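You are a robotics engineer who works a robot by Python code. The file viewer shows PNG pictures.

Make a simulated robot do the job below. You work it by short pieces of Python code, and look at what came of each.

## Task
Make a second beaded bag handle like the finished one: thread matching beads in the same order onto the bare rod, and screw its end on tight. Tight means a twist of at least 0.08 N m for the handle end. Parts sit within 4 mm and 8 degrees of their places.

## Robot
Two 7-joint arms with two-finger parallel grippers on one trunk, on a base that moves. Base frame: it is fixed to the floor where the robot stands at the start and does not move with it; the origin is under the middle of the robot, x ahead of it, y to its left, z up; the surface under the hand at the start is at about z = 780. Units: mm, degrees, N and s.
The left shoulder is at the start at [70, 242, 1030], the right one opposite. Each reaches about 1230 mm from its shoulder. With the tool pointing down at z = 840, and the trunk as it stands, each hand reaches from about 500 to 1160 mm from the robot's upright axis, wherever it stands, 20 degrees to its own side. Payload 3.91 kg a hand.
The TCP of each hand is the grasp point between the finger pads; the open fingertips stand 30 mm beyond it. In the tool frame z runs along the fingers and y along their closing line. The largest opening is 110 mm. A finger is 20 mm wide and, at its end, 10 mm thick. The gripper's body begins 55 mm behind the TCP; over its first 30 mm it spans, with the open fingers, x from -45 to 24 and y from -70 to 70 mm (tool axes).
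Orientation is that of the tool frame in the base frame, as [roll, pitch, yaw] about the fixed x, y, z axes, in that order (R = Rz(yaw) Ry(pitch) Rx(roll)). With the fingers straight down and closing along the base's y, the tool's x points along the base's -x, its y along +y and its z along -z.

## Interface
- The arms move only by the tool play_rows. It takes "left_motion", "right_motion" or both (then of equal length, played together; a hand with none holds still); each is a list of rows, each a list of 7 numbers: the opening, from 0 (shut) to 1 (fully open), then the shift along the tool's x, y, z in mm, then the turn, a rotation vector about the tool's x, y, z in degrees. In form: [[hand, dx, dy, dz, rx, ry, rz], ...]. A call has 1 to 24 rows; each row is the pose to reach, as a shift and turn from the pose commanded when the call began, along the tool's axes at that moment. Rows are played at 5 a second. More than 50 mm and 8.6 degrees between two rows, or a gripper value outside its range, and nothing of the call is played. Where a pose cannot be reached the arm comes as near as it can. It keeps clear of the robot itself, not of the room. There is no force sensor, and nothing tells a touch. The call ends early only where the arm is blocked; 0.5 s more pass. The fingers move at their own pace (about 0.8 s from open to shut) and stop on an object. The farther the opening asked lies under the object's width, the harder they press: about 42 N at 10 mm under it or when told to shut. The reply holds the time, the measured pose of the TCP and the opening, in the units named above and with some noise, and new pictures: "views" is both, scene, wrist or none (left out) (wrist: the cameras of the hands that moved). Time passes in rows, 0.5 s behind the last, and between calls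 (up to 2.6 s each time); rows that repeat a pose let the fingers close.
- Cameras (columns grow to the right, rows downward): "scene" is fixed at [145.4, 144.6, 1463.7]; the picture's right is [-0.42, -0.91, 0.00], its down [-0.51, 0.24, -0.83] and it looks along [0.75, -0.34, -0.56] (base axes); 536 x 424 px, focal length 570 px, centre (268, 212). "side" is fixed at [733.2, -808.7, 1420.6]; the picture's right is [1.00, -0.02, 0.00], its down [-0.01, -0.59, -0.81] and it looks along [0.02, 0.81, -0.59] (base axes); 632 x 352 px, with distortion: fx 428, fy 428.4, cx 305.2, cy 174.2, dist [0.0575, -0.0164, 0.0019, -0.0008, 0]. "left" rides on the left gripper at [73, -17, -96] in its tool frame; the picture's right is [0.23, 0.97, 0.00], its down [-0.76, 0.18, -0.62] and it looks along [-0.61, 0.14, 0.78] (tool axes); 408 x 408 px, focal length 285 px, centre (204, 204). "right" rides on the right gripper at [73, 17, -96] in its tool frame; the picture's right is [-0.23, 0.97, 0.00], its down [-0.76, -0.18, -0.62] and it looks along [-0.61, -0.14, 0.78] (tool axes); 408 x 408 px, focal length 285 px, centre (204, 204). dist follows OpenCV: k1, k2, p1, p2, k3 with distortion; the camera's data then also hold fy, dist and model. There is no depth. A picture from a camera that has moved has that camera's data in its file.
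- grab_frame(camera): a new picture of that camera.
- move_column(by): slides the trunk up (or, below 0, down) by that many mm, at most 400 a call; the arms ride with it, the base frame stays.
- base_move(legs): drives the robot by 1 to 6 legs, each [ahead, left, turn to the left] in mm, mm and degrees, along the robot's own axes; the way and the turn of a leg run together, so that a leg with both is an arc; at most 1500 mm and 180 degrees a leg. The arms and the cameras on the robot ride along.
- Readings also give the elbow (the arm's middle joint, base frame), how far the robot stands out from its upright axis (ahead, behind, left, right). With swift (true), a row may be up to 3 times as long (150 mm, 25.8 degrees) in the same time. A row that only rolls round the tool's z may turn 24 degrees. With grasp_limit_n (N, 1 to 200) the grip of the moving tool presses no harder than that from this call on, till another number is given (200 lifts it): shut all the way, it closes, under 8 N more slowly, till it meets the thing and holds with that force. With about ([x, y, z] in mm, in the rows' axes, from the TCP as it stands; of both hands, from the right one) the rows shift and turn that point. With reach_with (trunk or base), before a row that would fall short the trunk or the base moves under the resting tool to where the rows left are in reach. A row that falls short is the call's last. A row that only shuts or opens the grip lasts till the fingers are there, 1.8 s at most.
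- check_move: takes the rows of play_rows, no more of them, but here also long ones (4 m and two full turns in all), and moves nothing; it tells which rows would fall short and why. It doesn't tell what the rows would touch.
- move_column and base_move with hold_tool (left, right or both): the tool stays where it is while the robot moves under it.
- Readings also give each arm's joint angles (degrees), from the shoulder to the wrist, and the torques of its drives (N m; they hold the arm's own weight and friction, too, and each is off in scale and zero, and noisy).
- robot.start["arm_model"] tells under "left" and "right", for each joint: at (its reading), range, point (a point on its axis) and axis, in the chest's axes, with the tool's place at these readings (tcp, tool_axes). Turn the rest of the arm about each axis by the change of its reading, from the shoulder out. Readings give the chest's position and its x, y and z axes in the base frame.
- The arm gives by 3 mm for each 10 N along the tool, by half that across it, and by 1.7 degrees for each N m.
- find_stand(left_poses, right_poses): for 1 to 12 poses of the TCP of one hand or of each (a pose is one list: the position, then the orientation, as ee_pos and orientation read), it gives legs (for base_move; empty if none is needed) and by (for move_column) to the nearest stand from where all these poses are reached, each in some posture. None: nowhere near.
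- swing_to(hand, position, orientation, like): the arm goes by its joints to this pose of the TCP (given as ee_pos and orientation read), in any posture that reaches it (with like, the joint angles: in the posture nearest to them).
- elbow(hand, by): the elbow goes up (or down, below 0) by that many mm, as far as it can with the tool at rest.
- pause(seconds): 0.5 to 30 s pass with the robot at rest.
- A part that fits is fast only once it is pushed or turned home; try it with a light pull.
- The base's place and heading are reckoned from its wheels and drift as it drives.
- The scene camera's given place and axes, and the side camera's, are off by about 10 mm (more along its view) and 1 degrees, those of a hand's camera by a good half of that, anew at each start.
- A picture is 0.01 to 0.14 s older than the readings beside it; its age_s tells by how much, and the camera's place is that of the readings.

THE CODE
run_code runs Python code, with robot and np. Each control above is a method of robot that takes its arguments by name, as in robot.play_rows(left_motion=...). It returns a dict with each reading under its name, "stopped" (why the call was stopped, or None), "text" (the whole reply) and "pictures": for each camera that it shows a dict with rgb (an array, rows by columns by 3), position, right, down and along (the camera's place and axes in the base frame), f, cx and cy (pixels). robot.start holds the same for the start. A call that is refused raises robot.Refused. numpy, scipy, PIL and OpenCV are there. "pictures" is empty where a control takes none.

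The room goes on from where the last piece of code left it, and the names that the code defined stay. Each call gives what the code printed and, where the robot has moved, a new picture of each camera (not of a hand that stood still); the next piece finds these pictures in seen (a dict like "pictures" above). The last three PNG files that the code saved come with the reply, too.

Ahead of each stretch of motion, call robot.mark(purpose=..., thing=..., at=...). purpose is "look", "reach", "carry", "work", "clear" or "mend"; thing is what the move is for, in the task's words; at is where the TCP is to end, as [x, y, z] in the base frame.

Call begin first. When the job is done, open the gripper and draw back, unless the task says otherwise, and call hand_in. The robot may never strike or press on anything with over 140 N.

Request:
begin()

```text
The code runs in /workdir/runs/start0.
time: 0.0
left_ee_pos: [621.6, 158.1, 1117.9]
left_orientation: [179.9, 0.0, 179.9]
left_finger_gap: 109.7
left_joint angles: [95.9, 43.2, -63.2, 115.9, -71.7, 115.2, -102.2]
left_joint torques: [43.25, -4.4, 18.74, -3.63, 0.14, -0.28, 0.5]
left_elbow: [482.9, 587.3, 1088.0]
right_ee_pos: [701.2, -434.9, 1191.3]
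right_orientation: [179.9, 0.0, -180.0]
right_finger_gap: 110.1
right_joint angles: [-19.9, 132.3, 31.1, 97.7, 129.3, -88.5, 26.3]
right_joint torques: [28.74, 25.77, 16.72, -12.17, -0.06, 0.1, -0.05]
right_elbow: [230.3, -630.7, 1375.7]
trunk travel left (down, up): [-475.0, 465.0]
robot x, y, heading: [-2.9, 0.4, -0.1]
stands out: [753.0, 270.0, 680.0, 730.0]
chest position: [8.0, -2.0, 1029.3]
chest axes: [[1.0, 0.0, -0.0083], [0.0, 1.0, 0.0011], [0.0083, -0.0011, 1.0]]
at 0 s; pictures: scene, right, left, side
```

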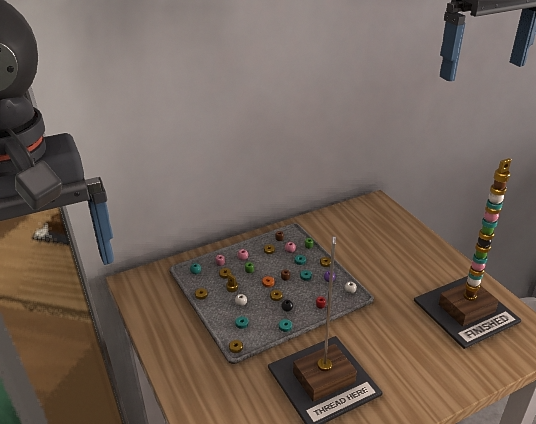

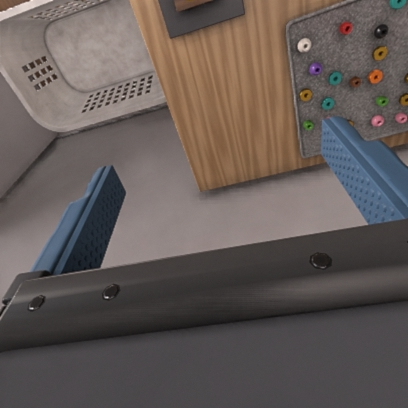

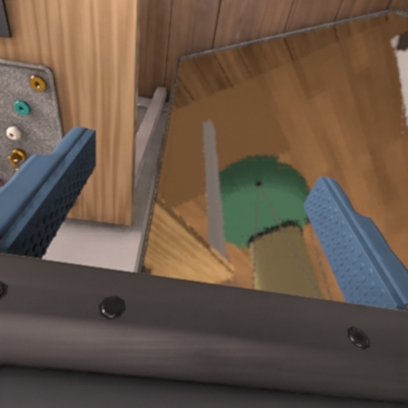

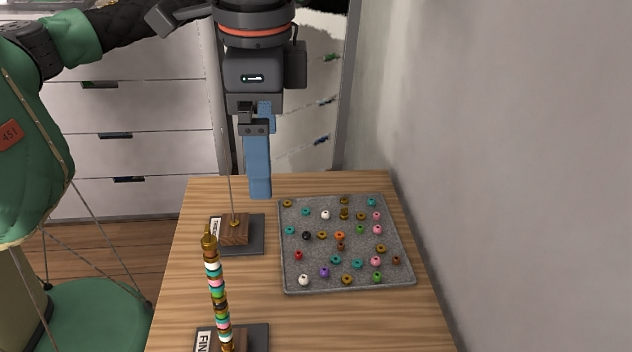

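```python
from PIL import Image
import cv2, os
print(robot.start.keys())
P=robot.start['pictures']
for k,v in P.items():
    print(k,{a:(b if a!='rgb' else b.shape) for a,b in v.items()})
def crop(img,box,s,name):
    im=Image.fromarray(img).crop(box); im=im.resize((int(im.width*s),int(im.height*s)),Image.BICUBIC); im.save(name)
crop(P['scene']['rgb'],(160,200,400,424),5,'a.png')
crop(P['scene']['rgb'],(440,145,536,350),6,'b.png')
crop(P['side']['rgb'],(180,160,440,352),5,'c.png')
print(robot.start['arm_model'])
print(robot.start['text'])
```

```text
dict_keys(['stopped', 'text', 'time', 'left_ee_pos', 'left_orientation', 'left_finger_gap', 'left_joint angles', 'left_joint torques', 'left_elbow', 'right_ee_pos', 'right_orientation', 'right_finger_gap', 'right_joint angles', 'right_joint torques', 'right_elbow', 'trunk travel left (down, up)', 'robot x, y, heading', 'stands out', 'chest position', 'chest axes', 'pictures', 'arm_model'])
scene {'position': array([ 145.4,  144.6, 1463.7]), 'right': array([-0.4178, -0.9086,  0.    ]), 'down': array([-0.5129,  0.2358, -0.8254]), 'along': array([ 0.7499, -0.3448, -0.5645]), 'f': 570.5, 'cx': 268.0, 'cy': 212.0, 'age_s': 0.1, 'rgb': (424, 536, 3)}
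right {'position': array([ 627.6, -420.3, 1286.8]), 'right': array([0.2279, 0.9737, 0.0019]), 'down': array([ 0.7617, -0.1795,  0.6226]), 'along': array([ 0.6066, -0.1405, -0.7825]), 'f': 284.8, 'cx': 204.0, 'cy': 204.0, 'age_s': 0.039, 'rgb': (408, 408, 3)}
left {'position': array([ 548.4,  142.7, 1213.3]), 'right': array([-0.2259,  0.9742,  0.0021]), 'down': array([0.7622, 0.1754, 0.6231]), 'along': array([ 0.6066,  0.1424, -0.7822]), 'f': 284.8, 'cx': 204.0, 'cy': 204.0, 'age_s': 0.029, 'rgb': (408, 408, 3)}
side {'position': array([ 733.2, -808.7, 1420.6]), 'right': array([ 0.9998, -0.0213,  0.    ]), 'down': array([-0.0125, -0.5874, -0.8092]), 'along': array([ 0.0172,  0.809 , -0.5876]), 'f': 428.0, 'cx': 305.2, 'cy': 174.2, 'fy': 428.4, 'dist': array([ 0.0575, -0.0164,  0.0019, -0.0008,  0.    ]), 'model': 'radial', 'age_s': 0.108, 'rgb': (352, 632, 3)}
{'left': {'at': [95.9, 43.24, -63.22, 115.91, -71.71, 115.2, -102.24], 'range': [[-66.0, 170.0], [-23.0, 147.0], [-147.0, 147.0], [2.0, 144.0], [-164.0, 164.0], [-115.0, 115.0], [-172.0, 172.0]], 'point': [[61.4, 157.0, 1.1], [61.4, 243.6, 1.0], [178.9, 354.8, 14.0], [473.7, 590.1, 63.5], [536.5, 461.2, 143.2], [599.4, 161.2, 289.0], [600.3, 161.1, 234.0]], 'axis': [[0.0, -1.0, 0.0011], [-0.1111, 0.0011, 0.9938], [-0.724, -0.6852, -0.0802], [0.4059, -0.3292, -0.8526], [-0.1853, 0.8838, -0.4295], [0.9771, 0.2123, 0.0152], [-0.0158, 0.0009, 0.9999]], 'slides': [False, False, False, False, False, False, False], 'tcp': [602.4, 161.0, 99.0], 'tool_axes': [[-0.9999, -0.0003, -0.0158], [-0.0003, 1.0, -0.0009], [0.0158, -0.0009, -0.9999]]}, 'right': {'at': [-19.93, 132.31, 31.07, 97.71, 129.32, -88.53, 26.34], 'range': [[-66.0, 170.0], [-23.0, 147.0], [-147.0, 147.0], [2.0, 144.0], [-164.0, 164.0], [-115.0, 115.0], [-172.0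, 172.0]], 'point': [[61.4, -154.7, 1.4], [61.4, -241.4, 1.5], [97.8, -361.2, 104.6], [217.3, -628.0, 348.0], [373.4, -582.7, 369.8], [677.7, -432.2, 365.9], [678.5, -432.2, 310.9]], 'axis': [[0.0, -1.0, 0.0011], [-0.9429, 0.0004, 0.333], [0.2241, -0.7388, 0.6355], [-0.2756, 0.5774, 0.7685], [0.8963, 0.4434, -0.0117], [0.4435, -0.8963, 0.0079], [0.016, -0.001, -0.9999]], 'slides': [False, False, False, False, False, False, False], 'tcp': [680.7, -432.3, 175.9], 'tool_axes': [[-0.9999, 0.0003, -0.016], [0.0003, 1.0, -0.0009], [0.016, -0.001, -0.9999]]}}
time: 0.0
left_ee_pos: [621.6, 158.1, 1117.9]
left_orientation: [179.9, 0.0, 179.9]
left_finger_gap: 109.7
left_joint angles: [95.9, 43.2, -63.2, 115.9, -71.7, 115.2, -102.2]
left_joint torques: [43.25, -4.4, 18.74, -3.63, 0.14, -0.28, 0.5]
left_elbow: [482.9, 587.3, 1088.0]
right_ee_pos: [701.2, -434.9, 1191.3]
right_orientation: [179.9, 0.0, -180.0]
right_finger_gap: 110.1
right_joint angles: [-19.9, 132.3, 31.1, 97.7, 129.3, -88.5, 26.3]
right_joint torques: [28.74, 25.77, 16.72, -12.17, -0.06, 0.1, -0.05]
right_elbow: [230.3, -630.7, 1375.7]
trunk travel left (down, up): [-475.0, 465.0]
robot x, y, heading: [-2.9, 0.4, -0.1]
stands out: [753.0, 270.0, 680.0, 730.0]
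chest position: [8.0, -2.0, 1029.3]
chest axes: [[1.0, 0.0, -0.0083], [0.0, 1.0, 0.0011], [0.0083, -0.0011, 1.0]]
at 0 s; pictures: a.png, b.png, c.png
```

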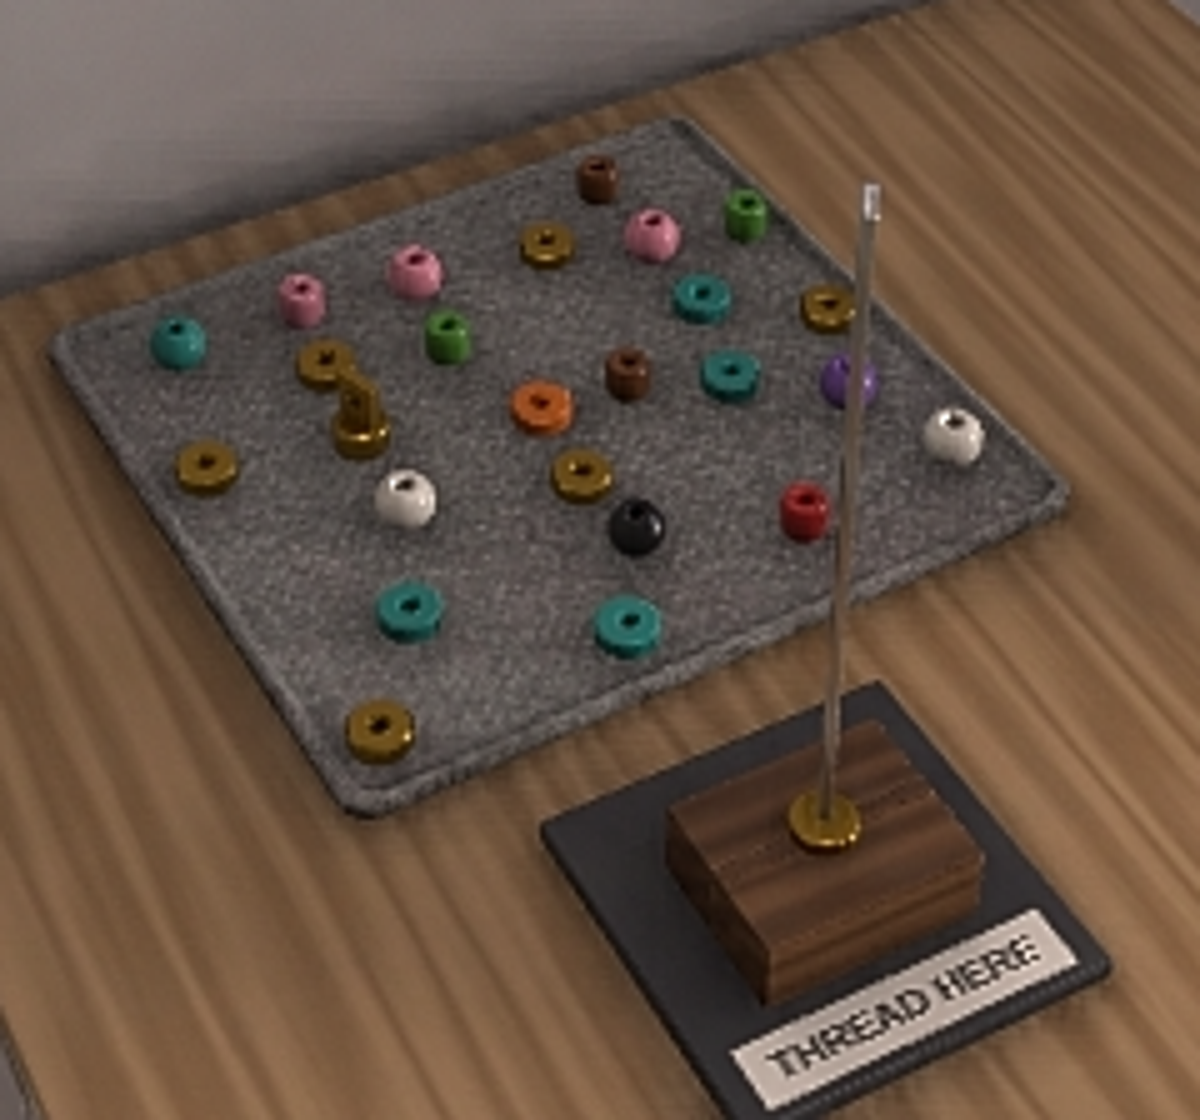

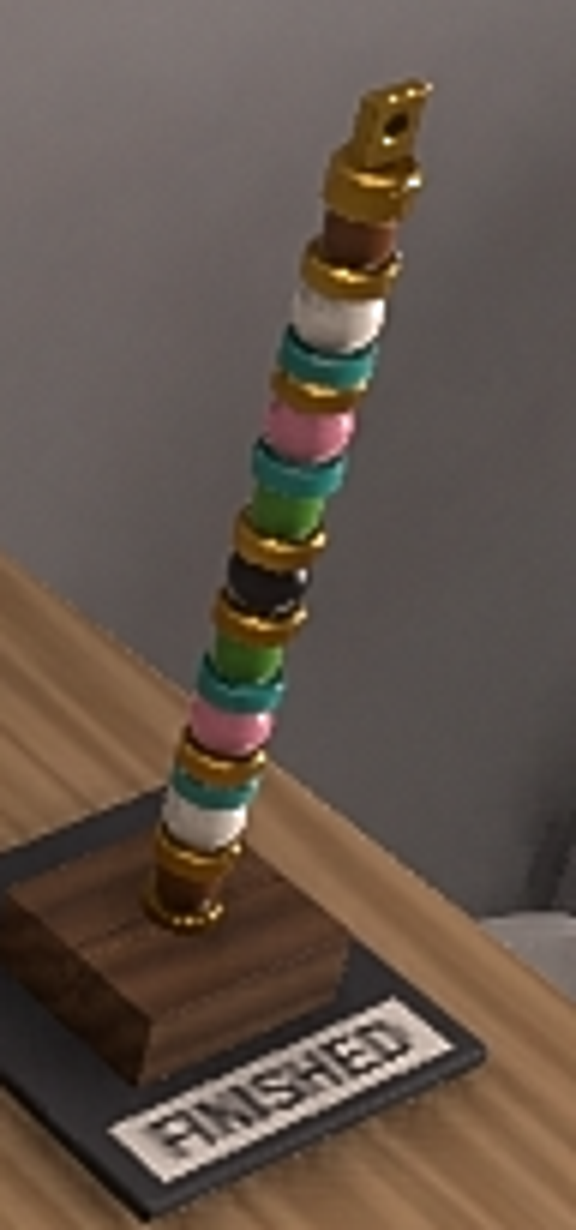

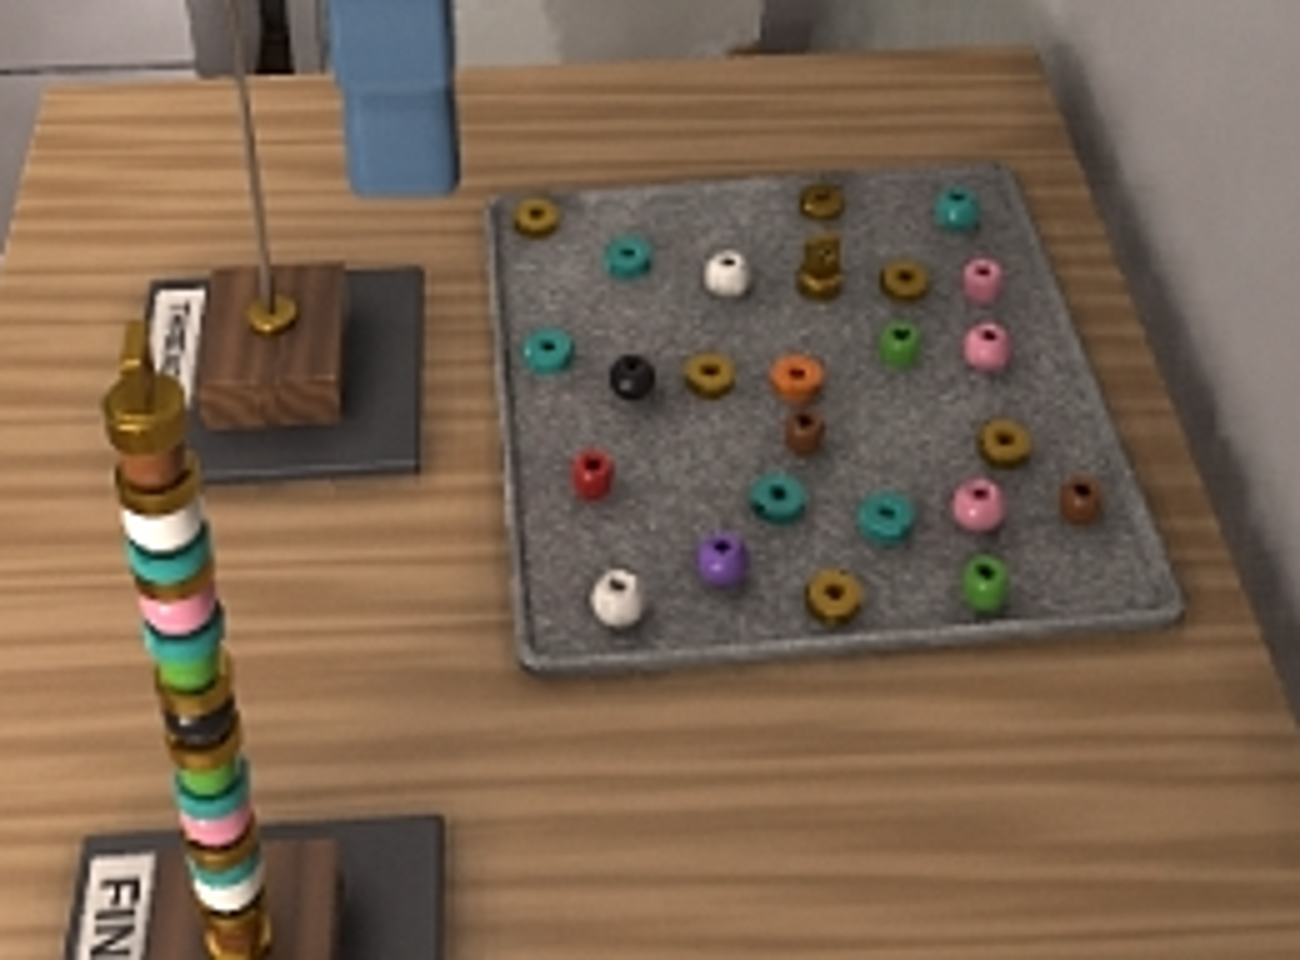

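```python
import time
t0=time.time()
def avg(cam,n=8):
    fr=[robot.grab_frame(camera=cam) for i in range(n)]
    ps=[f['pictures'][cam] for f in fr]
    d=dict(ps[-1]); d['rgb']=np.mean([p['rgb'].astype(float) for p in ps],0).round().astype(np.uint8)
    for k in ['position','right','down','along']:
        d[k]=np.mean([p[k] for p in ps],0)
    return d,fr
S0={}
for c in ['scene','side','left','right']:
    S0[c],fr=avg(c,8)
    Image.fromarray(S0[c]['rgb']).save(f'S0_{c}.png')
print(time.time()-t0, fr[-1]['text'], fr[-1].keys())
print([f['pictures']['right']['position'] for f in fr])
crop(S0['scene']['rgb'],(450,150,530,310),8,'a.png')
crop(S0['side']['rgb'],(190,100,280,352),5,'b.png')
crop(S0['right']['rgb'],(270,0,408,170),7,'c.png')
```

```text
12.017983198165894 taken dict_keys(['stopped', 'text', 'taken', 'pictures'])
[array([ 627.6, -420.3, 1286.8]), array([ 627.6, -420.3, 1286.8]), array([ 627.6, -420.3, 1286.8]), array([ 627.6, -420.3, 1286.8]), array([ 627.6, -420.3, 1286.8]), array([ 627.6, -420.3, 1286.8]), array([ 627.6, -420.3, 1286.8]), array([ 627.6, -420.3, 1286.8])]
at 0 s; pictures: a.png, b.png, c.png
```

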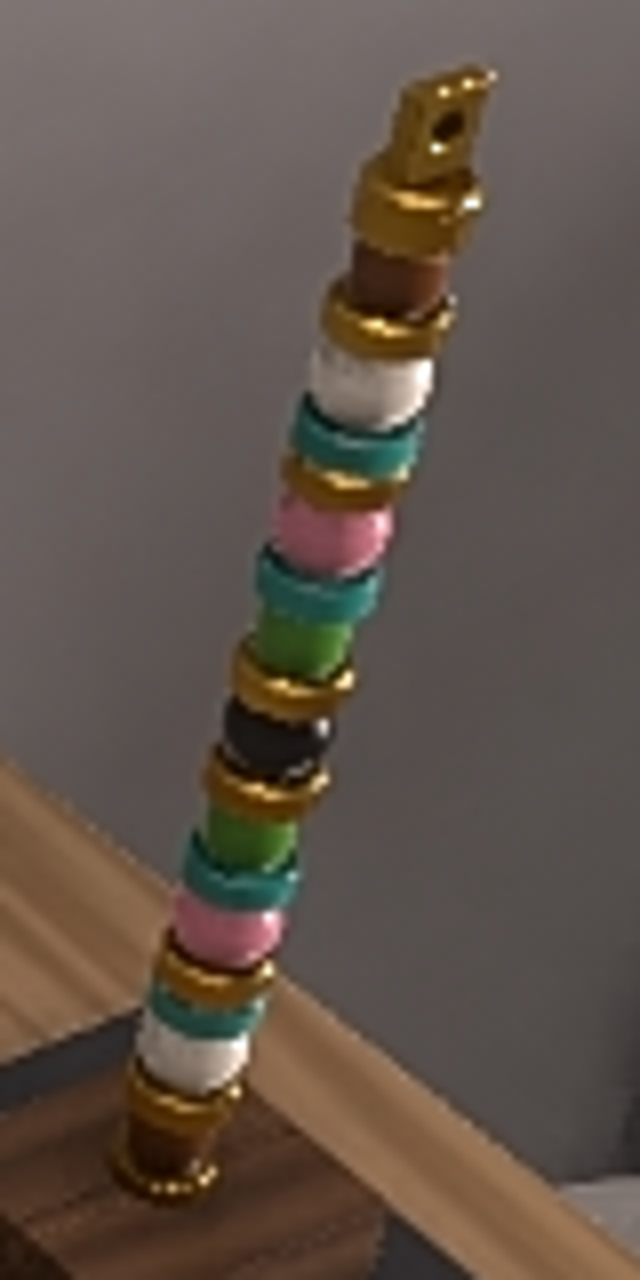

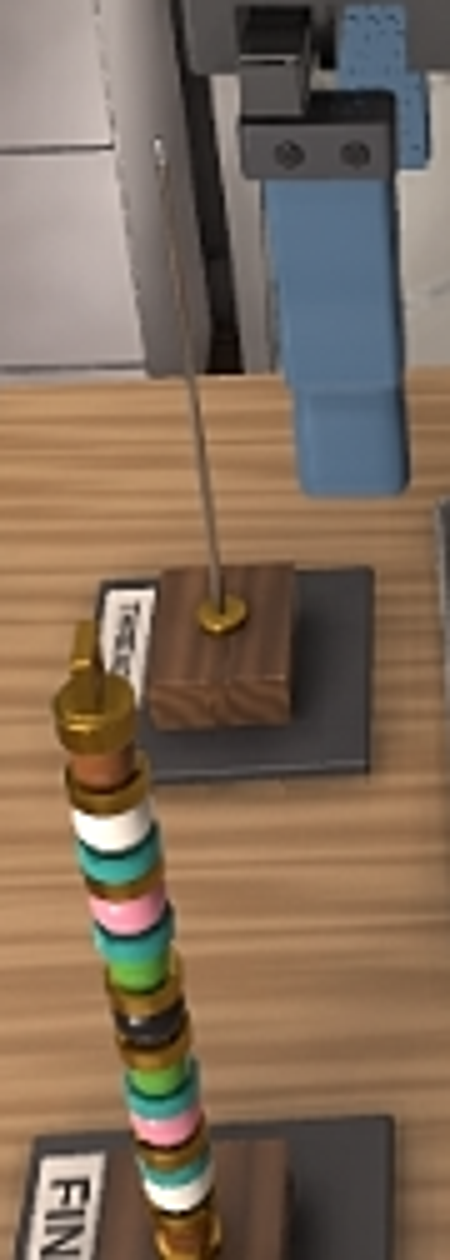

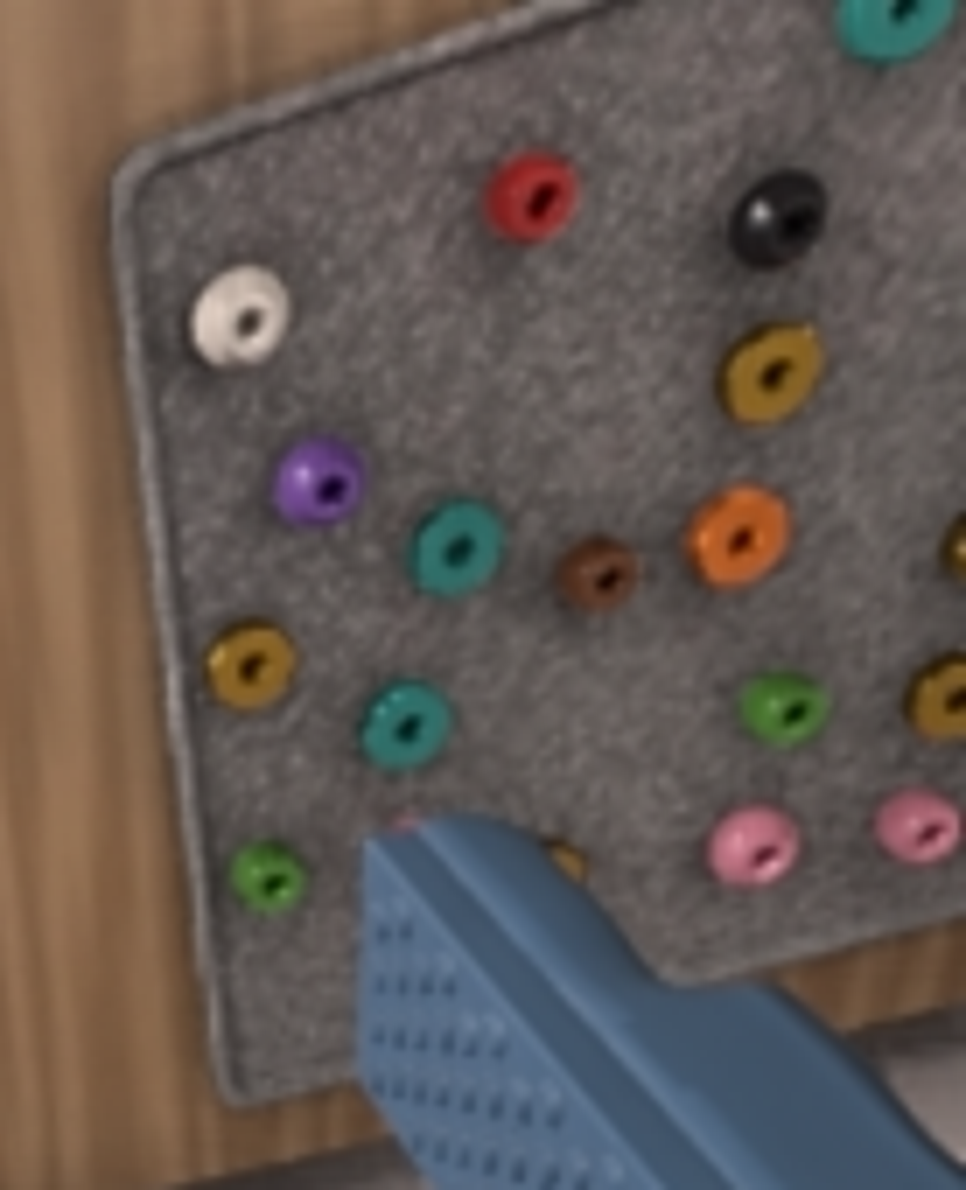

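```python
from scipy.spatial.transform import Rotation as Rot
from scipy.optimize import least_squares
np.set_printoptions(precision=2,suppress=True,linewidth=160)
def camR(p): 
    M=np.array([p['right'],p['down'],p['along']]).T
    U,_,Vt=np.linalg.svd(M); return U@Vt
def projc(p,Xc):
    Xc=np.atleast_2d(Xc)
    x=Xc[:,0]/Xc[:,2]; y=Xc[:,1]/Xc[:,2]
    if 'dist' in p:
        k1,k2,p1,p2,k3=p['dist']; r2=x*x+y*y; rad=1+k1*r2+k2*r2**2+k3*r2**3
        x,y=x*rad+2*p1*x*y+p2*(r2+2*x*x), y*rad+p1*(r2+2*y*y)+2*p2*x*y
    return np.stack([p['f']*x+p['cx'],p.get('fy',p['f'])*y+p['cy']],1)
def proj(p,X,d=None):
    R=camR(p); C=np.array(p['position'],float)
    if d is not None:
        C=C+R@d[:3]; R=R@Rot.from_rotvec(np.radians(d[3:6])).as_matrix()
    return projc(p,(np.atleast_2d(X)-C)@R)
sc=dict(tealround=(177,328),pinkbarrel=(302,286),pinkA=(416,258),goldA=(547,240),brownA=(599,166),pinkB=(653,220),greenA=(746,200),tealA=(702,293),goldB=(828,303),tealB=(731,370),whiteA=(955,421),brownB=(630,359),greenB=(448,323),goldC=(326,358),goldD=(207,461),orange=(541,403),goldE=(582,469),whiteB=(406,484),black=(638,510),red=(806,497),tealC=(409,605),tealD=(629,621),goldF=(379,724),rodtop=(872,186),rodbase=(826,817),cap=(357,378),
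 m1=(675,118),m2=(52,343),m3=(362,812),m4=(1070,488),b1=(668,812),b2=(876,722),b3=(985,858),b4=(769,957))
sd=dict(goldF=(537,214),tealC=(628,253),whiteB=(728,262),goldD=(822,198),tealround=(956,197),goldC=(905,277),pinkbarrel=(983,266),tealD=(548,347),black=(632,364),goldE=(709,372),orange=(797,373),greenB=(901,332),pinkA=(988,334),brownB=(805,420),red=(593,461),goldA=(1005,440),tealB=(778,494),tealA=(886,513),pinkB=(980,491),brownA=(1082,487),purple=(723,547),whiteA=(618,584),goldB=(834,593),greenA=(987,571),rodbase=(270,311),cap=(822,241),b1=(345,262),b2=(342,385),b3=(199,390),b4=(214,268))
rt=dict(red=(541,200),black=(795,222),whiteA=(248,321),goldE=(775,375),purple=(331,487),tealB=(459,549),brownB=(608,579),orange=(741,539),goldB=(252,667),tealA=(407,728),greenB=(795,711),greenA=(275,884),pinkA=(765,855),pinkbarrel=(931,835),tealD=(903,8))
O={'scene':{k:(160+u/5,200+v/5) for k,(u,v) in sc.items() if k[0]!='m'},
   'side':{k:(180+u/5,160+v/5) for k,(u,v) in sd.items()},
   'right':{k:(270+u/7,v/7) for k,(u,v) in rt.items()}}
O['side']['rodtop']=(190+158/5,100+140/5)
O['scene']['ftop']=(450+447/8,150+82/8); O['side']['ftop']=(190+90/5,100+640/5)
crop(S0['left']['rgb'],(0,50,100,200),7,'c.png')
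names=sorted({k for c in O for k in O[c]})
cams=list(O)
def res(x):
    D={c:x[6*i:6*i+6] for i,c in enumerate(cams)}
    X=dict(zip(names,x[6*len(cams):].reshape(-1,3)))
    r=[]
    for c in cams:
        ks=list(O[c]); r+=list(((proj(S0[c],np.array([X[k] for k in ks]),D[c])-np.array([O[c][k] for k in ks]))/0.4).ravel())
        s=0.55 if c in('left','right') else 1
        r+=list(D[c]/(s*np.array([6,6,10,.6,.6,.6])))
    return np.array(r)
x0=np.r_[np.zeros(6*len(cams)),np.tile([750,-150,790],len(names))]
s=least_squares(res,x0)
print(s.x[:18].reshape(3,6), np.sqrt(np.mean(s.fun**2)))
X0=dict(zip(names,s.x[18:].reshape(-1,3)))
for k in names: print(k,X0[k])
```

```text
[[-1.05  7.63 13.53 -1.02 -0.05  0.37]
 [ 2.39  2.37 -2.13 -0.39 -0.08  0.15]
 [ 0.12  1.35 -8.32 -0.06  0.15  0.05]] 0.4097259563181343
b1 [ 626.95 -113.11  804.52]
b2 [ 632.15 -184.84  802.24]
b3 [ 575.24 -186.82  803.28]
b4 [ 571.14 -115.4   804.63]
black [ 750.01 -165.35  792.28]
brownA [ 924.33 -235.35  789.83]
brownB [ 819.51 -196.85  790.15]
cap [ 835.7  -102.22  803.94]
ftop [ 624.86 -428.07 1058.46]
goldA [ 900.56 -202.58  782.34]
goldB [ 823.87 -278.89  782.6 ]
goldC [ 872.84 -104.08  783.07]
goldD [841.34 -48.71 782.94]
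goldE [ 783.19 -161.06  783.59]
goldF [709.31 -57.41 783.45]
greenA [ 880.9  -275.64  789.95]
greenB [ 864.23 -147.24  790.07]
orange [ 819.81 -162.87  782.77]
pinkA [ 901.05 -150.33  791.6 ]
pinkB [ 884.   -238.11  791.62]
pinkbarrel [ 905.69 -107.75  790.62]
purple [ 782.67 -262.44  790.05]
red [ 733.43 -218.74  790.85]
rodbase [ 600.66 -149.84  811.7 ]
rodtop [ 601.2  -149.03 1036.13]
tealA [ 848.28 -240.34  782.84]
tealB [ 806.41 -229.85  783.18]
tealC [750.83 -84.82 783.2 ]
tealD [ 715.66 -145.    783.18]
tealround [901.3  -59.33 791.23]
whiteA [ 742.44 -281.35  792.2 ]
whiteB [ 794.19 -101.98  791.53]
at 0 s; pictures: c.png
```

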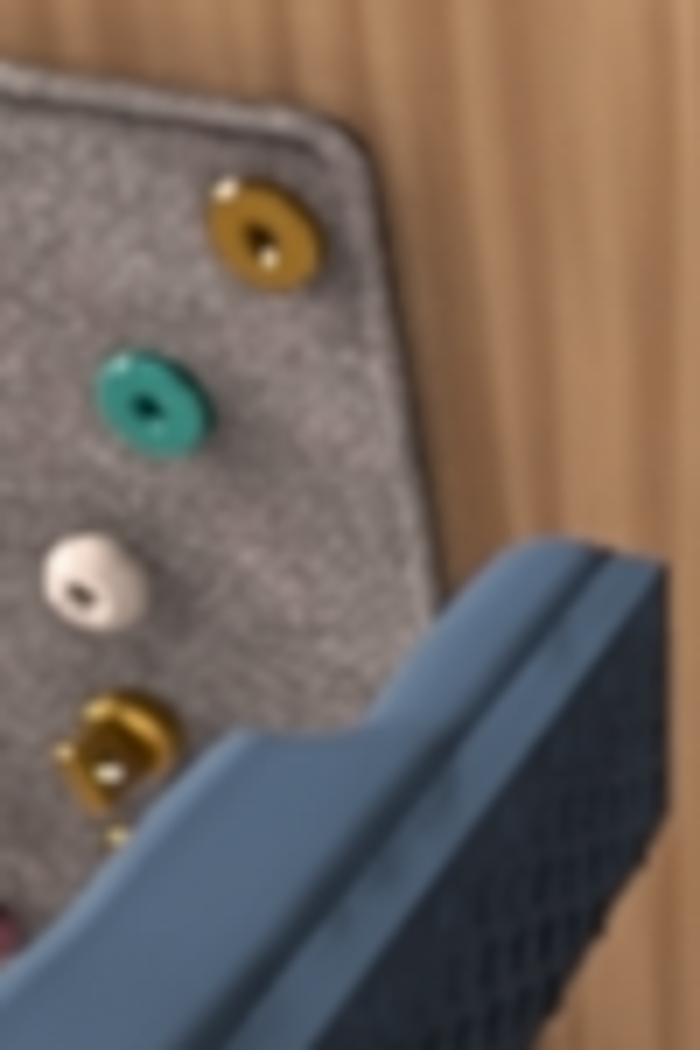

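```python
AM=robot.start['arm_model']['right']
def fk(q,chest_p,chest_ax,am=AM):
    pts=np.array(am['point'],float); ax=np.array(am['axis'],float); tcp=np.array(am['tcp'],float); Rt=np.array(am['tool_axes'],float).T
    dq=np.radians(np.array(q)-np.array(am['at']))
    for i in range(7):
        R=Rot.from_rotvec(ax[i]/np.linalg.norm(ax[i])*dq[i]).as_matrix()
        pts[i+1:]=(pts[i+1:]-pts[i])@R.T+pts[i]; ax[i+1:]=ax[i+1:]@R.T
        tcp=R@(tcp-pts[i])+pts[i]; Rt=R@Rt
    C=np.array(chest_ax,float).T
    return pts@C.T+chest_p, C@tcp+chest_p, C@Rt, ax@C.T
st=robot.start
print(fk(st['right_joint angles'],st['chest position'],st['chest axes']))
def Rrpy(o): return Rot.from_euler('xyz',o,degrees=True).as_matrix()
def Rdown(yaw): return Rrpy([180,0,180+yaw])   # yaw=0: camera toward -x
cmd={'p':np.array(st['right_ee_pos'],float),'R':Rdown(0)}
def mkrow(g,p,R,c=None):
    c=c or cmd
    return [float(g)]+[float(v) for v in c['R'].T@(np.array(p)-c['p'])]+[float(v) for v in np.degrees(Rot.from_matrix(c['R'].T@R).as_rotvec())]
r=robot.check_move(right_motion=[mkrow(.3,[819,-197,950],Rdown(0)),mkrow(.3,[819,-197,810],Rdown(0)),mkrow(.3,[924,-235,810],Rdown(0)),mkrow(.3,[600,-150,1080],Rdown(0))])
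print(r)
# nearest neighbours
beads=[k for k in X0 if k not in('b1','b2','b3','b4','ftop','rodtop','rodbase')]
for k in beads:
    d=sorted((np.linalg.norm((X0[k]-X0[j])[:2]),j) for j in beads if j!=k)[:3]
    print(k,[(round(a),j,round(np.degrees(np.arctan2(*(X0[j]-X0[k])[1::-1])))) for a,j in d])
```

```text
(array([[  69.41, -156.7 , 1030.02],
       [  69.41, -243.4 , 1030.02],
       [ 106.61, -363.33, 1132.69],
       [ 227.98, -630.44, 1374.84],
       [ 384.23, -585.15, 1395.57],
       [ 688.49, -434.6 , 1389.66],
       [ 688.92, -434.52, 1334.66]]), array([ 690.22, -434.44, 1199.64]), array([[-1.  , -0.  ,  0.01],
       [-0.  ,  1.  ,  0.  ],
       [-0.01,  0.  , -1.  ]]), array([[ 0.  , -1.  ,  0.  ],
       [-0.94,  0.  ,  0.34],
       [ 0.23, -0.74,  0.63],
       [-0.27,  0.58,  0.77],
       [ 0.9 ,  0.44, -0.02],
       [ 0.44, -0.9 ,  0.  ],
       [ 0.01,  0.  , -1.  ]]))
{'stopped': None, 'text': 'right hand would fall short: row 3, 4 (row 3: joint 1, 2 at its end (1 is at the shoulder); short by 68.0 mm and 0.0 degrees; another posture of the arm reaches the last pose; with reach_with the robot looks for a place from which the rows are in reach)', 'right hand would fall short': 'row 3, 4 (row 3: joint 1, 2 at its end (1 is at the shoulder); short by 68.0 mm and 0.0 degrees; another posture of the arm reaches the last pose; with reach_with the robot looks for a place from which the rows are in reach)', 'pictures': {}}
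black [(33, 'goldE', 7), (40, 'tealD', 149), (56, 'red', -107)]
brownA [(40, 'pinkB', -176), (40, 'goldA', 126), (59, 'greenA', -137)]
brownB [(34, 'orange', 89), (36, 'tealB', -112), (51, 'goldE', 135)]
cap [(37, 'goldC', -3), (42, 'whiteB', 180), (53, 'greenB', -58)]
goldA [(39, 'pinkB', -115), (40, 'brownA', -54), (52, 'pinkA', 89)]
goldB [(44, 'purple', 158), (46, 'tealA', 58), (52, 'tealB', 110)]
goldC [(33, 'pinkbarrel', -6), (37, 'cap', 177), (44, 'greenB', -101)]
goldD [(54, 'cap', -96), (61, 'tealround', -10), (64, 'goldC', -60)]
goldE [(33, 'black', -173), (37, 'orange', -3), (51, 'brownB', -45)]
goldF [(50, 'tealC', -33), (88, 'tealD', -86), (96, 'whiteB', -28)]
greenA [(38, 'pinkB', 85), (48, 'tealA', 133), (57, 'goldB', -177)]
greenB [(37, 'pinkA', -5), (44, 'goldC', 79), (47, 'orange', -161)]
orange [(34, 'brownB', -91), (37, 'goldE', 177), (47, 'greenB', 19)]
pinkA [(37, 'greenB', 175), (43, 'pinkbarrel', 84), (52, 'goldA', -91)]
pinkB [(36, 'tealA', -176), (38, 'greenA', -95), (39, 'goldA', 65)]
pinkbarrel [(33, 'goldC', 174), (43, 'pinkA', -96), (49, 'tealround', 95)]
purple [(40, 'tealB', 54), (44, 'goldB', -22), (44, 'whiteA', -155)]
red [(56, 'black', 73), (63, 'whiteA', -82), (66, 'purple', -42)]
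tealA [(36, 'pinkB', 4), (43, 'tealB', 166), (46, 'goldB', -122)]
tealB [(36, 'brownB', 68), (40, 'purple', -126), (43, 'tealA', -14)]
tealC [(47, 'whiteB', -22), (50, 'goldF', 147), (70, 'tealD', -120)]
tealD [(40, 'black', -31), (69, 'goldE', -13), (70, 'tealC', 60)]
tealround [(49, 'pinkbarrel', -85), (53, 'goldC', -122), (61, 'goldD', 170)]
whiteA [(44, 'purple', 25), (63, 'red', 98), (81, 'goldB', 2)]
whiteB [(42, 'cap', 0), (47, 'tealC', 158), (60, 'goldE', -101)]
at 0 s; pictures: scene, side
```

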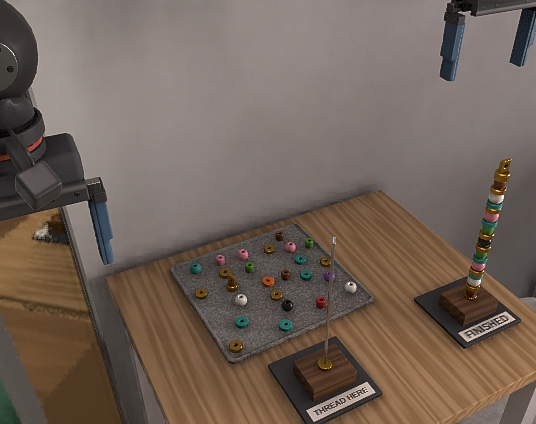

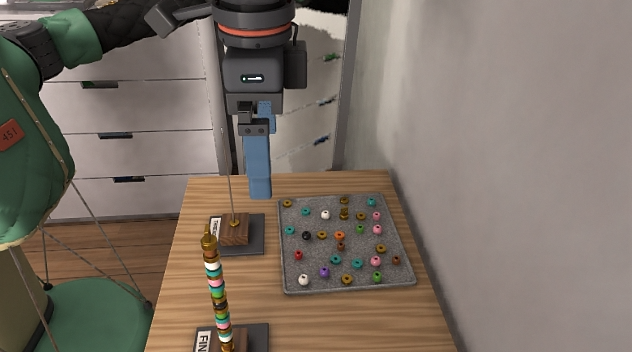

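```python
chp=np.array(st['chest position']); cha=st['chest axes']
OFF=np.array(st['right_ee_pos'])-fk(st['right_joint angles'],chp,cha)[1]
rng=np.array(AM['range'])
def segdist(a,b,c,d,n=25):
    A=a+np.linspace(0,1,n)[:,None]*(b-a); B=c+np.linspace(0,1,n)[:,None]*(d-c)
    return np.min(np.linalg.norm(A[:,None]-B[None],axis=2))
RODS=[(np.array([601,-149.5,800.]),np.array([601,-149.5,1038.])),(np.array([625,-428,800.]),np.array([625,-428,1060.]))]
def clear(q,cp):
    pts,t,R,_=fk(q,cp,cha); pts=pts+OFF
    return [min(segdist(pts[4],pts[5],*r),segdist(pts[3],pts[4],*r)) for r in RODS],pts[3]
def ik(p,R,q0,cp,j5=None,w=1e-3):
    def f(q):
        _,t,Rt,_=fk(q,cp,cha)
        r=list(t+OFF-p)+list(np.degrees(Rot.from_matrix(R@Rt.T).as_rotvec())*5)+list(w*(q-q0))
        if j5 is not None: r.append(0.2*(q[4]-j5))
        return r
    s=least_squares(f,np.clip(q0,rng[:,0]+1,rng[:,1]-1),bounds=(rng[:,0],rng[:,1]))
    return s.x,np.linalg.norm(s.fun[:6])
for h in [100,200,300,400]:
  for j5 in [135,150]:
    print('h',h,'j5',j5)
    cp=chp+[0,0,h]
    for k in ['whiteA','goldF','tealD','brownA','brownB','rod']:
        p=np.r_[X0[k][:2],808] if k!='rod' else np.array([601,-150,1062.])
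        q,e=ik(p,Rdown(0),np.array([110,30,-120,90,150,-50,20.]),cp,j5)
        c,el=clear(q,cp)
        print('  ',k,q.round(),round(e,1),np.round(c),el.round())
def ray(p,uv,d=None):
    R=camR(p); C=np.array(p['position'],float)
    if d is not None:
        C=C+R@d[:3]; R=R@Rot.from_rotvec(np.radians(d[3:6])).as_matrix()
    x=np.array([(uv[0]-p['cx'])/p['f'],(uv[1]-p['cy'])/p.get('fy',p['f']),1])
    if 'dist' in p:
        for i in range(8): x[:2]+=(np.array(uv)-projc(p,x)[0])/p['f']
    return C,R@x
def onz(p,uv,z,d=None):
    C,v=ray(p,uv,d); return C+v*(z-C[2])/v[2]
D0={c:s.x[6*i:6*i+6] for i,c in enumerate(cams)}
print(onz(S0['scene'],(380,190),772,D0['scene']),onz(S0['scene'],(105,278),772,D0['scene']),onz(S0['side'],(189,178),772,D0['side']))
```

```text
h 100 j5 135
   whiteA [ 120.   38. -147.  108.  106.  -49.   51.] 0.4 [194.  75.] [ 475. -562. 1315.]
   goldF [ 122.   13. -147.  109.  117.  -39.   66.] 0.3 [ 97. 262.] [ 548. -342. 1377.]
   tealD [ 121.   23. -147.  110.  110.  -43.   63.] 0.4 [102. 179.] [ 528. -441. 1356.]
   brownA [ 112.   22. -147.   78.  128.  -52.   32.] 0.1 [268. 170.] [ 563. -428. 1286.]
   brownB [ 117.   25. -147.   96.  118.  -47.   47.] 0.2 [198. 161.] [ 538. -451. 1325.]
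   rod [ 151.   28. -147.  125.  131.  -53.   56.] 0.0 [214. 334.] [ 346. -477. 1533.]
h 100 j5 150
   whiteA [ 120.   38. -147.  108.  106.  -49.   51.] 0.6 [194.  75.] [ 475. -561. 1315.]
   goldF [ 122.   13. -147.  109.  117.  -39.   66.] 0.5 [ 98. 262.] [ 548. -342. 1377.]
   tealD [ 121.   23. -147.  110.  110.  -43.   63.] 0.6 [102. 179.] [ 528. -441. 1356.]
   brownA [ 112.   22. -147.   78.  128.  -52.   32.] 0.3 [268. 170.] [ 563. -428. 1286.]
   brownB [ 117.   25. -147.   96.  119.  -47.   47.] 0.4 [199. 161.] [ 538. -451. 1325.]
   rod [ 151.   28. -147.  125.  131.  -53.   56.] 0.2 [214. 334.] [ 346. -477. 1533.]
h 200 j5 135
   whiteA [ 111.   36. -147.  104.  100.  -44.   55.] 0.5 [194.  93.] [ 510. -548. 1352.]
   goldF [ 112.   12. -147.  105.  106.  -37.   73.] 0.5 [106. 269.] [ 586. -339. 1393.]
   tealD [ 112.   23. -147.  107.  101.  -40.   68.] 0.6 [106. 191.] [ 564. -432. 1379.]
   brownA [ 104.   21. -147.   74.  126.  -48.   32.] 0.1 [276. 195.] [ 585. -416. 1319.]
   brownB [ 109.   23. -147.   92.  113.  -43.   50.] 0.3 [204. 180.] [ 568. -440. 1355.]
   rod [ 141.   28. -147.  127.  118.  -47.   65.] 0.2 [214. 335.] [ 413. -480. 1579.]
h 200 j5 150
   whiteA [ 111.   36. -147.  104.  100.  -44.   55.] 0.8 [194.  93.] [ 510. -548. 1352.]
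   goldF [ 112.   12. -147.  105.  107.  -37.   73.] 0.8 [106. 269.] [ 586. -339. 1393.]
   tealD [ 112.   23. -147.  107.  101.  -40.   68.] 0.8 [106. 191.] [ 564. -432. 1379.]
   brownA [ 104.   21. -147.   74.  126.  -48.   32.] 0.3 [276. 195.] [ 585. -416. 1319.]
   brownB [ 109.   23. -147.   92.  113.  -43.   49.] 0.6 [204. 180.] [ 568. -440. 1355.]
   rod [ 141.   28. -147.  127.  118.  -47.   65.] 0.4 [214. 336.] [ 413. -480. 1579.]
h 300 j5 135
   whiteA [ 102.   34. -147.   98.   96.  -39.   57.] 0.7 [194. 108.] [ 539. -527. 1384.]
   goldF [ 102.   12. -147.   99.   98.  -35.   77.] 0.7 [111. 276.] [ 609. -332. 1404.]
   tealD [ 102.   21. -147.  101.   94.  -37.   72.] 0.8 [109. 202.] [ 588. -419. 1397.]
   brownA [  96.   19. -147.   68.  125.  -44.   31.] 0.2 [279. 214.] [ 600. -397. 1343.]
   brownB [ 100.   22. -147.   87.  110.  -39.   50.] 0.4 [207. 197.] [ 588. -424. 1380.]
   rod [ 130.   28. -147.  127.  104.  -44.   75.] 0.5 [214. 336.] [ 476. -479. 1608.]
h 300 j5 150
   whiteA [ 102.   34. -147.   98.   96.  -39.   57.] 1.0 [194. 108.] [ 539. -526. 1384.]
   goldF [ 102.   11. -147.   99.   98.  -35.   77.] 1.0 [111. 276.] [ 609. -332. 1404.]
   tealD [ 102.   21. -147.  101.   94.  -37.   72.] 1.1 [109. 202.] [ 588. -418. 1397.]
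   brownA [  96.   19. -147.   68.  125.  -44.   31.] 0.4 [279. 214.] [ 600. -397. 1343.]
   brownB [ 100.   22. -147.   87.  110.  -39.   50.] 0.7 [207. 197.] [ 589. -424. 1380.]
   rod [ 130.   28. -147.  127.  104.  -44.   75.] 0.7 [214. 336.] [ 476. -479. 1608.]
h 400 j5 135
   whiteA [  92.   30. -147.   90.   94.  -34.   57.] 0.8 [194. 122.] [ 559. -499. 1410.]
   goldF [  92.   10. -147.   91.   93.  -33.   78.] 0.9 [114. 283.] [ 617. -320. 1414.]
   tealD [  92.   19. -147.   93.   90.  -34.   73.] 0.9 [110. 213.] [ 600. -399. 1413.]
   brownA [  86.   16. -147.   58.  127.  -41.   28.] 0.1 [276. 228.] [ 604. -369. 1358.]
   brownB [  91.   19. -147.   78.  109.  -35.   49.] 0.5 [207. 211.] [ 599. -400. 1399.]
   rod [ 118.   27. -147.  124.   91.  -41.   83.] 0.8 [214. 337.] [ 526. -474. 1626.]
h 400 j5 150
   whiteA [  92.   30. -147.   90.   94.  -34.   57.] 1.1 [194. 122.] [ 559. -498. 1410.]
   goldF [  92.   10. -147.   91.   93.  -33.   78.] 1.2 [114. 283.] [ 617. -320. 1414.]
   tealD [  92.   19. -147.   93.   90.  -34.   73.] 1.2 [110. 213.] [ 600. -399. 1413.]
   brownA [  86.   16. -147.   58.  127.  -41.   27.] 0.4 [277. 228.] [ 604. -369. 1358.]
   brownB [  91.   19. -147.   78.  109.  -35.   49.] 0.8 [207. 211.] [ 599. -400. 1398.]
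   rod [ 118.   27. -147.  124.   91.  -41.   83.] 1.0 [214. 337.] [ 527. -474. 1626.]
[ 990.12 -508.48  772.  ] [959.71  90.45 772.  ] [460.41  59.25 772.  ]
at 0 s; pictures: none, as the robot has not moved
```

```python
def ik3(p,R,q0,cp,j3):
    def f(q):
        _,t,Rt,_=fk(q,cp,cha)
        return list(t+OFF-p)+list(np.degrees(Rot.from_matrix(R@Rt.T).as_rotvec())*5)+[q[2]-j3]
    s=least_squares(f,np.clip(q0,rng[:,0]+1,rng[:,1]-1),bounds=(rng[:,0],rng[:,1]))
    return s.x,np.linalg.norm(s.fun[:6])
for h in [250,400]:
  for j3 in [-140,-125,-110]:
    print('h',h,'j3',j3)
    cp=chp+[0,0,h]
    for k in ['whiteA','goldF','tealD','brownA','goldB','rod']:
        p=np.r_[X0[k][:2],808] if k!='rod' else np.array([601,-150,1062.])
        q,e=ik3(p,Rdown(0),np.array([110,30,-120,90,110,-50,50.]),cp,j3)
        c,el=clear(q,cp)
        print('  ',k,q.round(),round(e,1),np.round(c),el.round())
import inspect
print([m for m in dir(robot) if not m.startswith('_')])
```

```text
h 250 j3 -140
   whiteA [ 102.   39. -140.  101.   93.  -47.   57.] 0.0 [193.  84.] [ 510. -568. 1337.]
   goldF [ 103.   17. -140.  102.   95.  -43.   77.] 0.0 [102. 236.] [ 597. -382. 1362.]
   tealD [ 103.   27. -140.  104.   92.  -45.   71.] 0.0 [107. 168.] [ 568. -467. 1352.]
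   brownA [  98.   23. -140.   72.  117.  -49.   35.] 0.0 [279. 185.] [ 587. -433. 1310.]
   goldB [ 101.   33. -140.   89.  103.  -47.   46.] 0.0 [251. 129.] [ 542. -522. 1332.]
   rod [ 130.   34. -140.  127.  105.  -53.   74.] 0.0 [214. 327.] [ 452. -526. 1547.]
h 250 j3 -125
   whiteA [  93.   46. -125.  101.   85.  -57.   56.] 0.0 [193.  52.] [ 480. -610. 1270.]
   goldF [  93.   26. -125.  102.   85.  -57.   77.] 0.0 [ 90. 158.] [ 580. -453. 1276.]
   tealD [  93.   35. -125.  104.   83.  -57.   71.] 0.0 [107. 110.] [ 543. -526. 1273.]
   brownA [  91.   29. -125.   72.  103.  -58.   39.] 0.0 [280. 142.] [ 570. -476. 1258.]
   goldB [  93.   40. -125.   89.   93.  -57.   48.] 0.0 [252.  95.] [ 517. -565. 1270.]
   rod [ 118.   43. -125.  127.   98.  -66.   77.] 0.0 [214. 296.] [ 460. -588. 1450.]
h 250 j3 -110
   whiteA [  82.   49. -110.  101.   79.  -66.   55.] 0.0 [193.  24.] [ 454. -632. 1209.]
   goldF [  82.   31. -110.  102.   77.  -68.   75.] 0.0 [81. 88.] [ 555. -493. 1191.]
   tealD [  82.   39. -110.  104.   77.  -67.   69.] 0.0 [105.  59.] [ 515. -558. 1197.]
   brownA [  83.   32. -110.   72.   92.  -66.   40.] 0.0 [278.  98.] [ 552. -501. 1202.]
   goldB [  83.   43. -110.   89.   85.  -65.   48.] 0.0 [252.  66.] [ 493. -590. 1210.]
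   rod [ 105.   47. -110.  127.   93.  -77.   78.] 0.0 [214. 261.] [ 462. -618. 1363.]
h 400 j3 -140
   whiteA [  89.   34. -140.   90.   88.  -39.   57.] 0.0 [193. 107.] [ 541. -527. 1385.]
   goldF [  89.   15. -140.   91.   87.  -40.   78.] 0.0 [106. 253.] [ 608. -361. 1383.]
   tealD [  89.   23. -140.   93.   85.  -40.   73.] 0.0 [108. 189.] [ 586. -436. 1384.]
   brownA [  84.   18. -140.   58.  118.  -44.   31.] 0.0 [276. 211.] [ 596. -391. 1343.]
   goldB [  88.   29. -140.   78.  102.  -40.   44.] 0.0 [250. 153.] [ 565. -482. 1376.]
   rod [ 113.   33. -140.  124.   87.  -49.   83.] 0.0 [214. 329.] [ 520. -520. 1580.]
h 400 j3 -125
   whiteA [  80.   40. -125.   90.   80.  -49.   56.] 0.0 [193.  77.] [ 503. -571. 1329.]
   goldF [  80.   23. -125.   91.   77.  -52.   76.] 0.0 [ 92. 185.] [ 579. -425. 1312.]
   tealD [  80.   31. -125.   93.   77.  -51.   70.] 0.0 [106. 139.] [ 551. -493. 1318.]
   brownA [  79.   23. -125.   58.  103.  -51.   34.] 0.0 [274. 174.] [ 577. -427. 1303.]
   goldB [  81.   34. -125.   78.   90.  -49.   46.] 0.0 [250. 120.] [ 534. -524. 1325.]
   rod [ 102.   42. -125.  124.   82.  -63.   82.] 0.0 [214. 302.] [ 500. -581. 1486.]
h 400 j3 -110
   whiteA [  71.   44. -110.   90.   74.  -58.   54.] 0.0 [193.  49.] [ 467. -595. 1274.]
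   goldF [  70.   27. -110.   91.   69.  -62.   72.] 0.0 [ 78. 127.] [ 542. -462. 1241.]
   tealD [  70.   35. -110.   93.   70.  -61.   66.] 0.0 [103.  95.] [ 512. -525. 1253.]
   brownA [  73.   26. -110.   58.   90.  -58.   35.] 0.0 [268. 134.] [ 555. -449. 1259.]
   goldB [  72.   38. -110.   78.   81.  -57.   45.] 0.0 [249.  88.] [ 504. -548. 1273.]
   rod [  89.   46. -110.  124.   78.  -73.   79.] 0.0 [214. 271.] [ 478. -611. 1403.]
['Refused', 'start']
at 0 s; pictures: none, as the robot has not moved
```

```python
cp=chp+[0,0,400]
q0=np.array(st['right_joint angles'])
for tgt in [[650,-190,1160],[740,-200,1160]]:
    q1,e=ik3(np.array(tgt,float),Rdown(0),np.array([110,30,-120,90,110,-50,50.]),cp,-141)
    print(q1,e)
    for t in np.linspace(0,1,11):
        pts,tc,R,_=fk(q0+(q1-q0)*t,cp,cha); print(round(t,1),(tc+OFF).round(),(pts[3]+OFF).round(),R[:,2].round(2))
crop(S0['scene']['rgb'],(320,225,350,260),20,'a.png')
crop(S0['scene']['rgb'],(215,262,250,297),20,'b.png')
crop(S0['side']['rgb'],(328,198,362,228),20,'c.png')
```

```text
[ 123.71   37.   -141.    121.16  101.09  -52.94   68.3 ] 6.685978064355443e-13
0.0 [ 701. -435. 1591.] [ 239. -631. 1766.] [ 0.01  0.   -1.  ]
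0.1 [ 649. -571. 1554.] [ 145. -694. 1717.] [ 0.08  0.08 -0.99]
0.2 [ 607. -650. 1474.] [  85. -742. 1636.] [ 0.13  0.2  -0.97]
0.3 [ 595. -662. 1372.] [  67. -772. 1542.] [ 0.16  0.33 -0.93]
0.4 [ 614. -609. 1279.] [  93. -785. 1453.] [ 0.14  0.46 -0.88]
0.5 [ 646. -508. 1213.] [ 157. -779. 1389.] [ 0.09  0.55 -0.83]
0.6 [ 672. -385. 1180.] [ 243. -757. 1363.] [ 0.02  0.58 -0.82]
0.7 [ 677. -270. 1167.] [ 334. -721. 1380.] [-0.06  0.54 -0.84]
0.8 [ 666. -188. 1159.] [ 411. -673. 1440.] [-0.1   0.42 -0.9 ]
0.9 [ 652. -160. 1153.] [ 459. -615. 1533.] [-0.08  0.23 -0.97]
1.0 [ 650. -190. 1160.] [ 467. -551. 1645.] [ 0. -0. -1.]
[ 121.41   33.68 -141.    109.04  108.38  -53.38   57.36] 5.286432005668694e-13
0.0 [ 701. -435. 1591.] [ 239. -631. 1766.] [ 0.01  0.   -1.  ]
0.1 [ 652. -579. 1556.] [ 146. -695. 1714.] [ 0.09  0.1  -0.99]
0.2 [ 613. -665. 1475.] [  87. -744. 1631.] [ 0.14  0.23 -0.96]
0.3 [ 604. -684. 1369.] [  72. -774. 1533.] [ 0.17  0.37 -0.91]
0.4 [ 629. -635. 1269.] [ 101. -785. 1443.] [ 0.16  0.5  -0.85]
0.5 [ 670. -536. 1198.] [ 168. -777. 1377.] [ 0.1   0.59 -0.8 ]
0.6 [ 707. -411. 1160.] [ 258. -751. 1351.] [ 0.01  0.62 -0.78]
0.7 [ 725. -291. 1145.] [ 352. -710. 1370.] [-0.08  0.58 -0.81]
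0.8 [ 727. -205. 1140.] [ 431. -657. 1430.] [-0.12  0.45 -0.89]
0.9 [ 727. -172. 1141.] [ 481. -594. 1525.] [-0.1   0.25 -0.96]
1.0 [ 740. -200. 1160.] [ 490. -524. 1638.] [ 0. -0. -1.]
at 0 s; pictures: a.png, b.png, c.png
```

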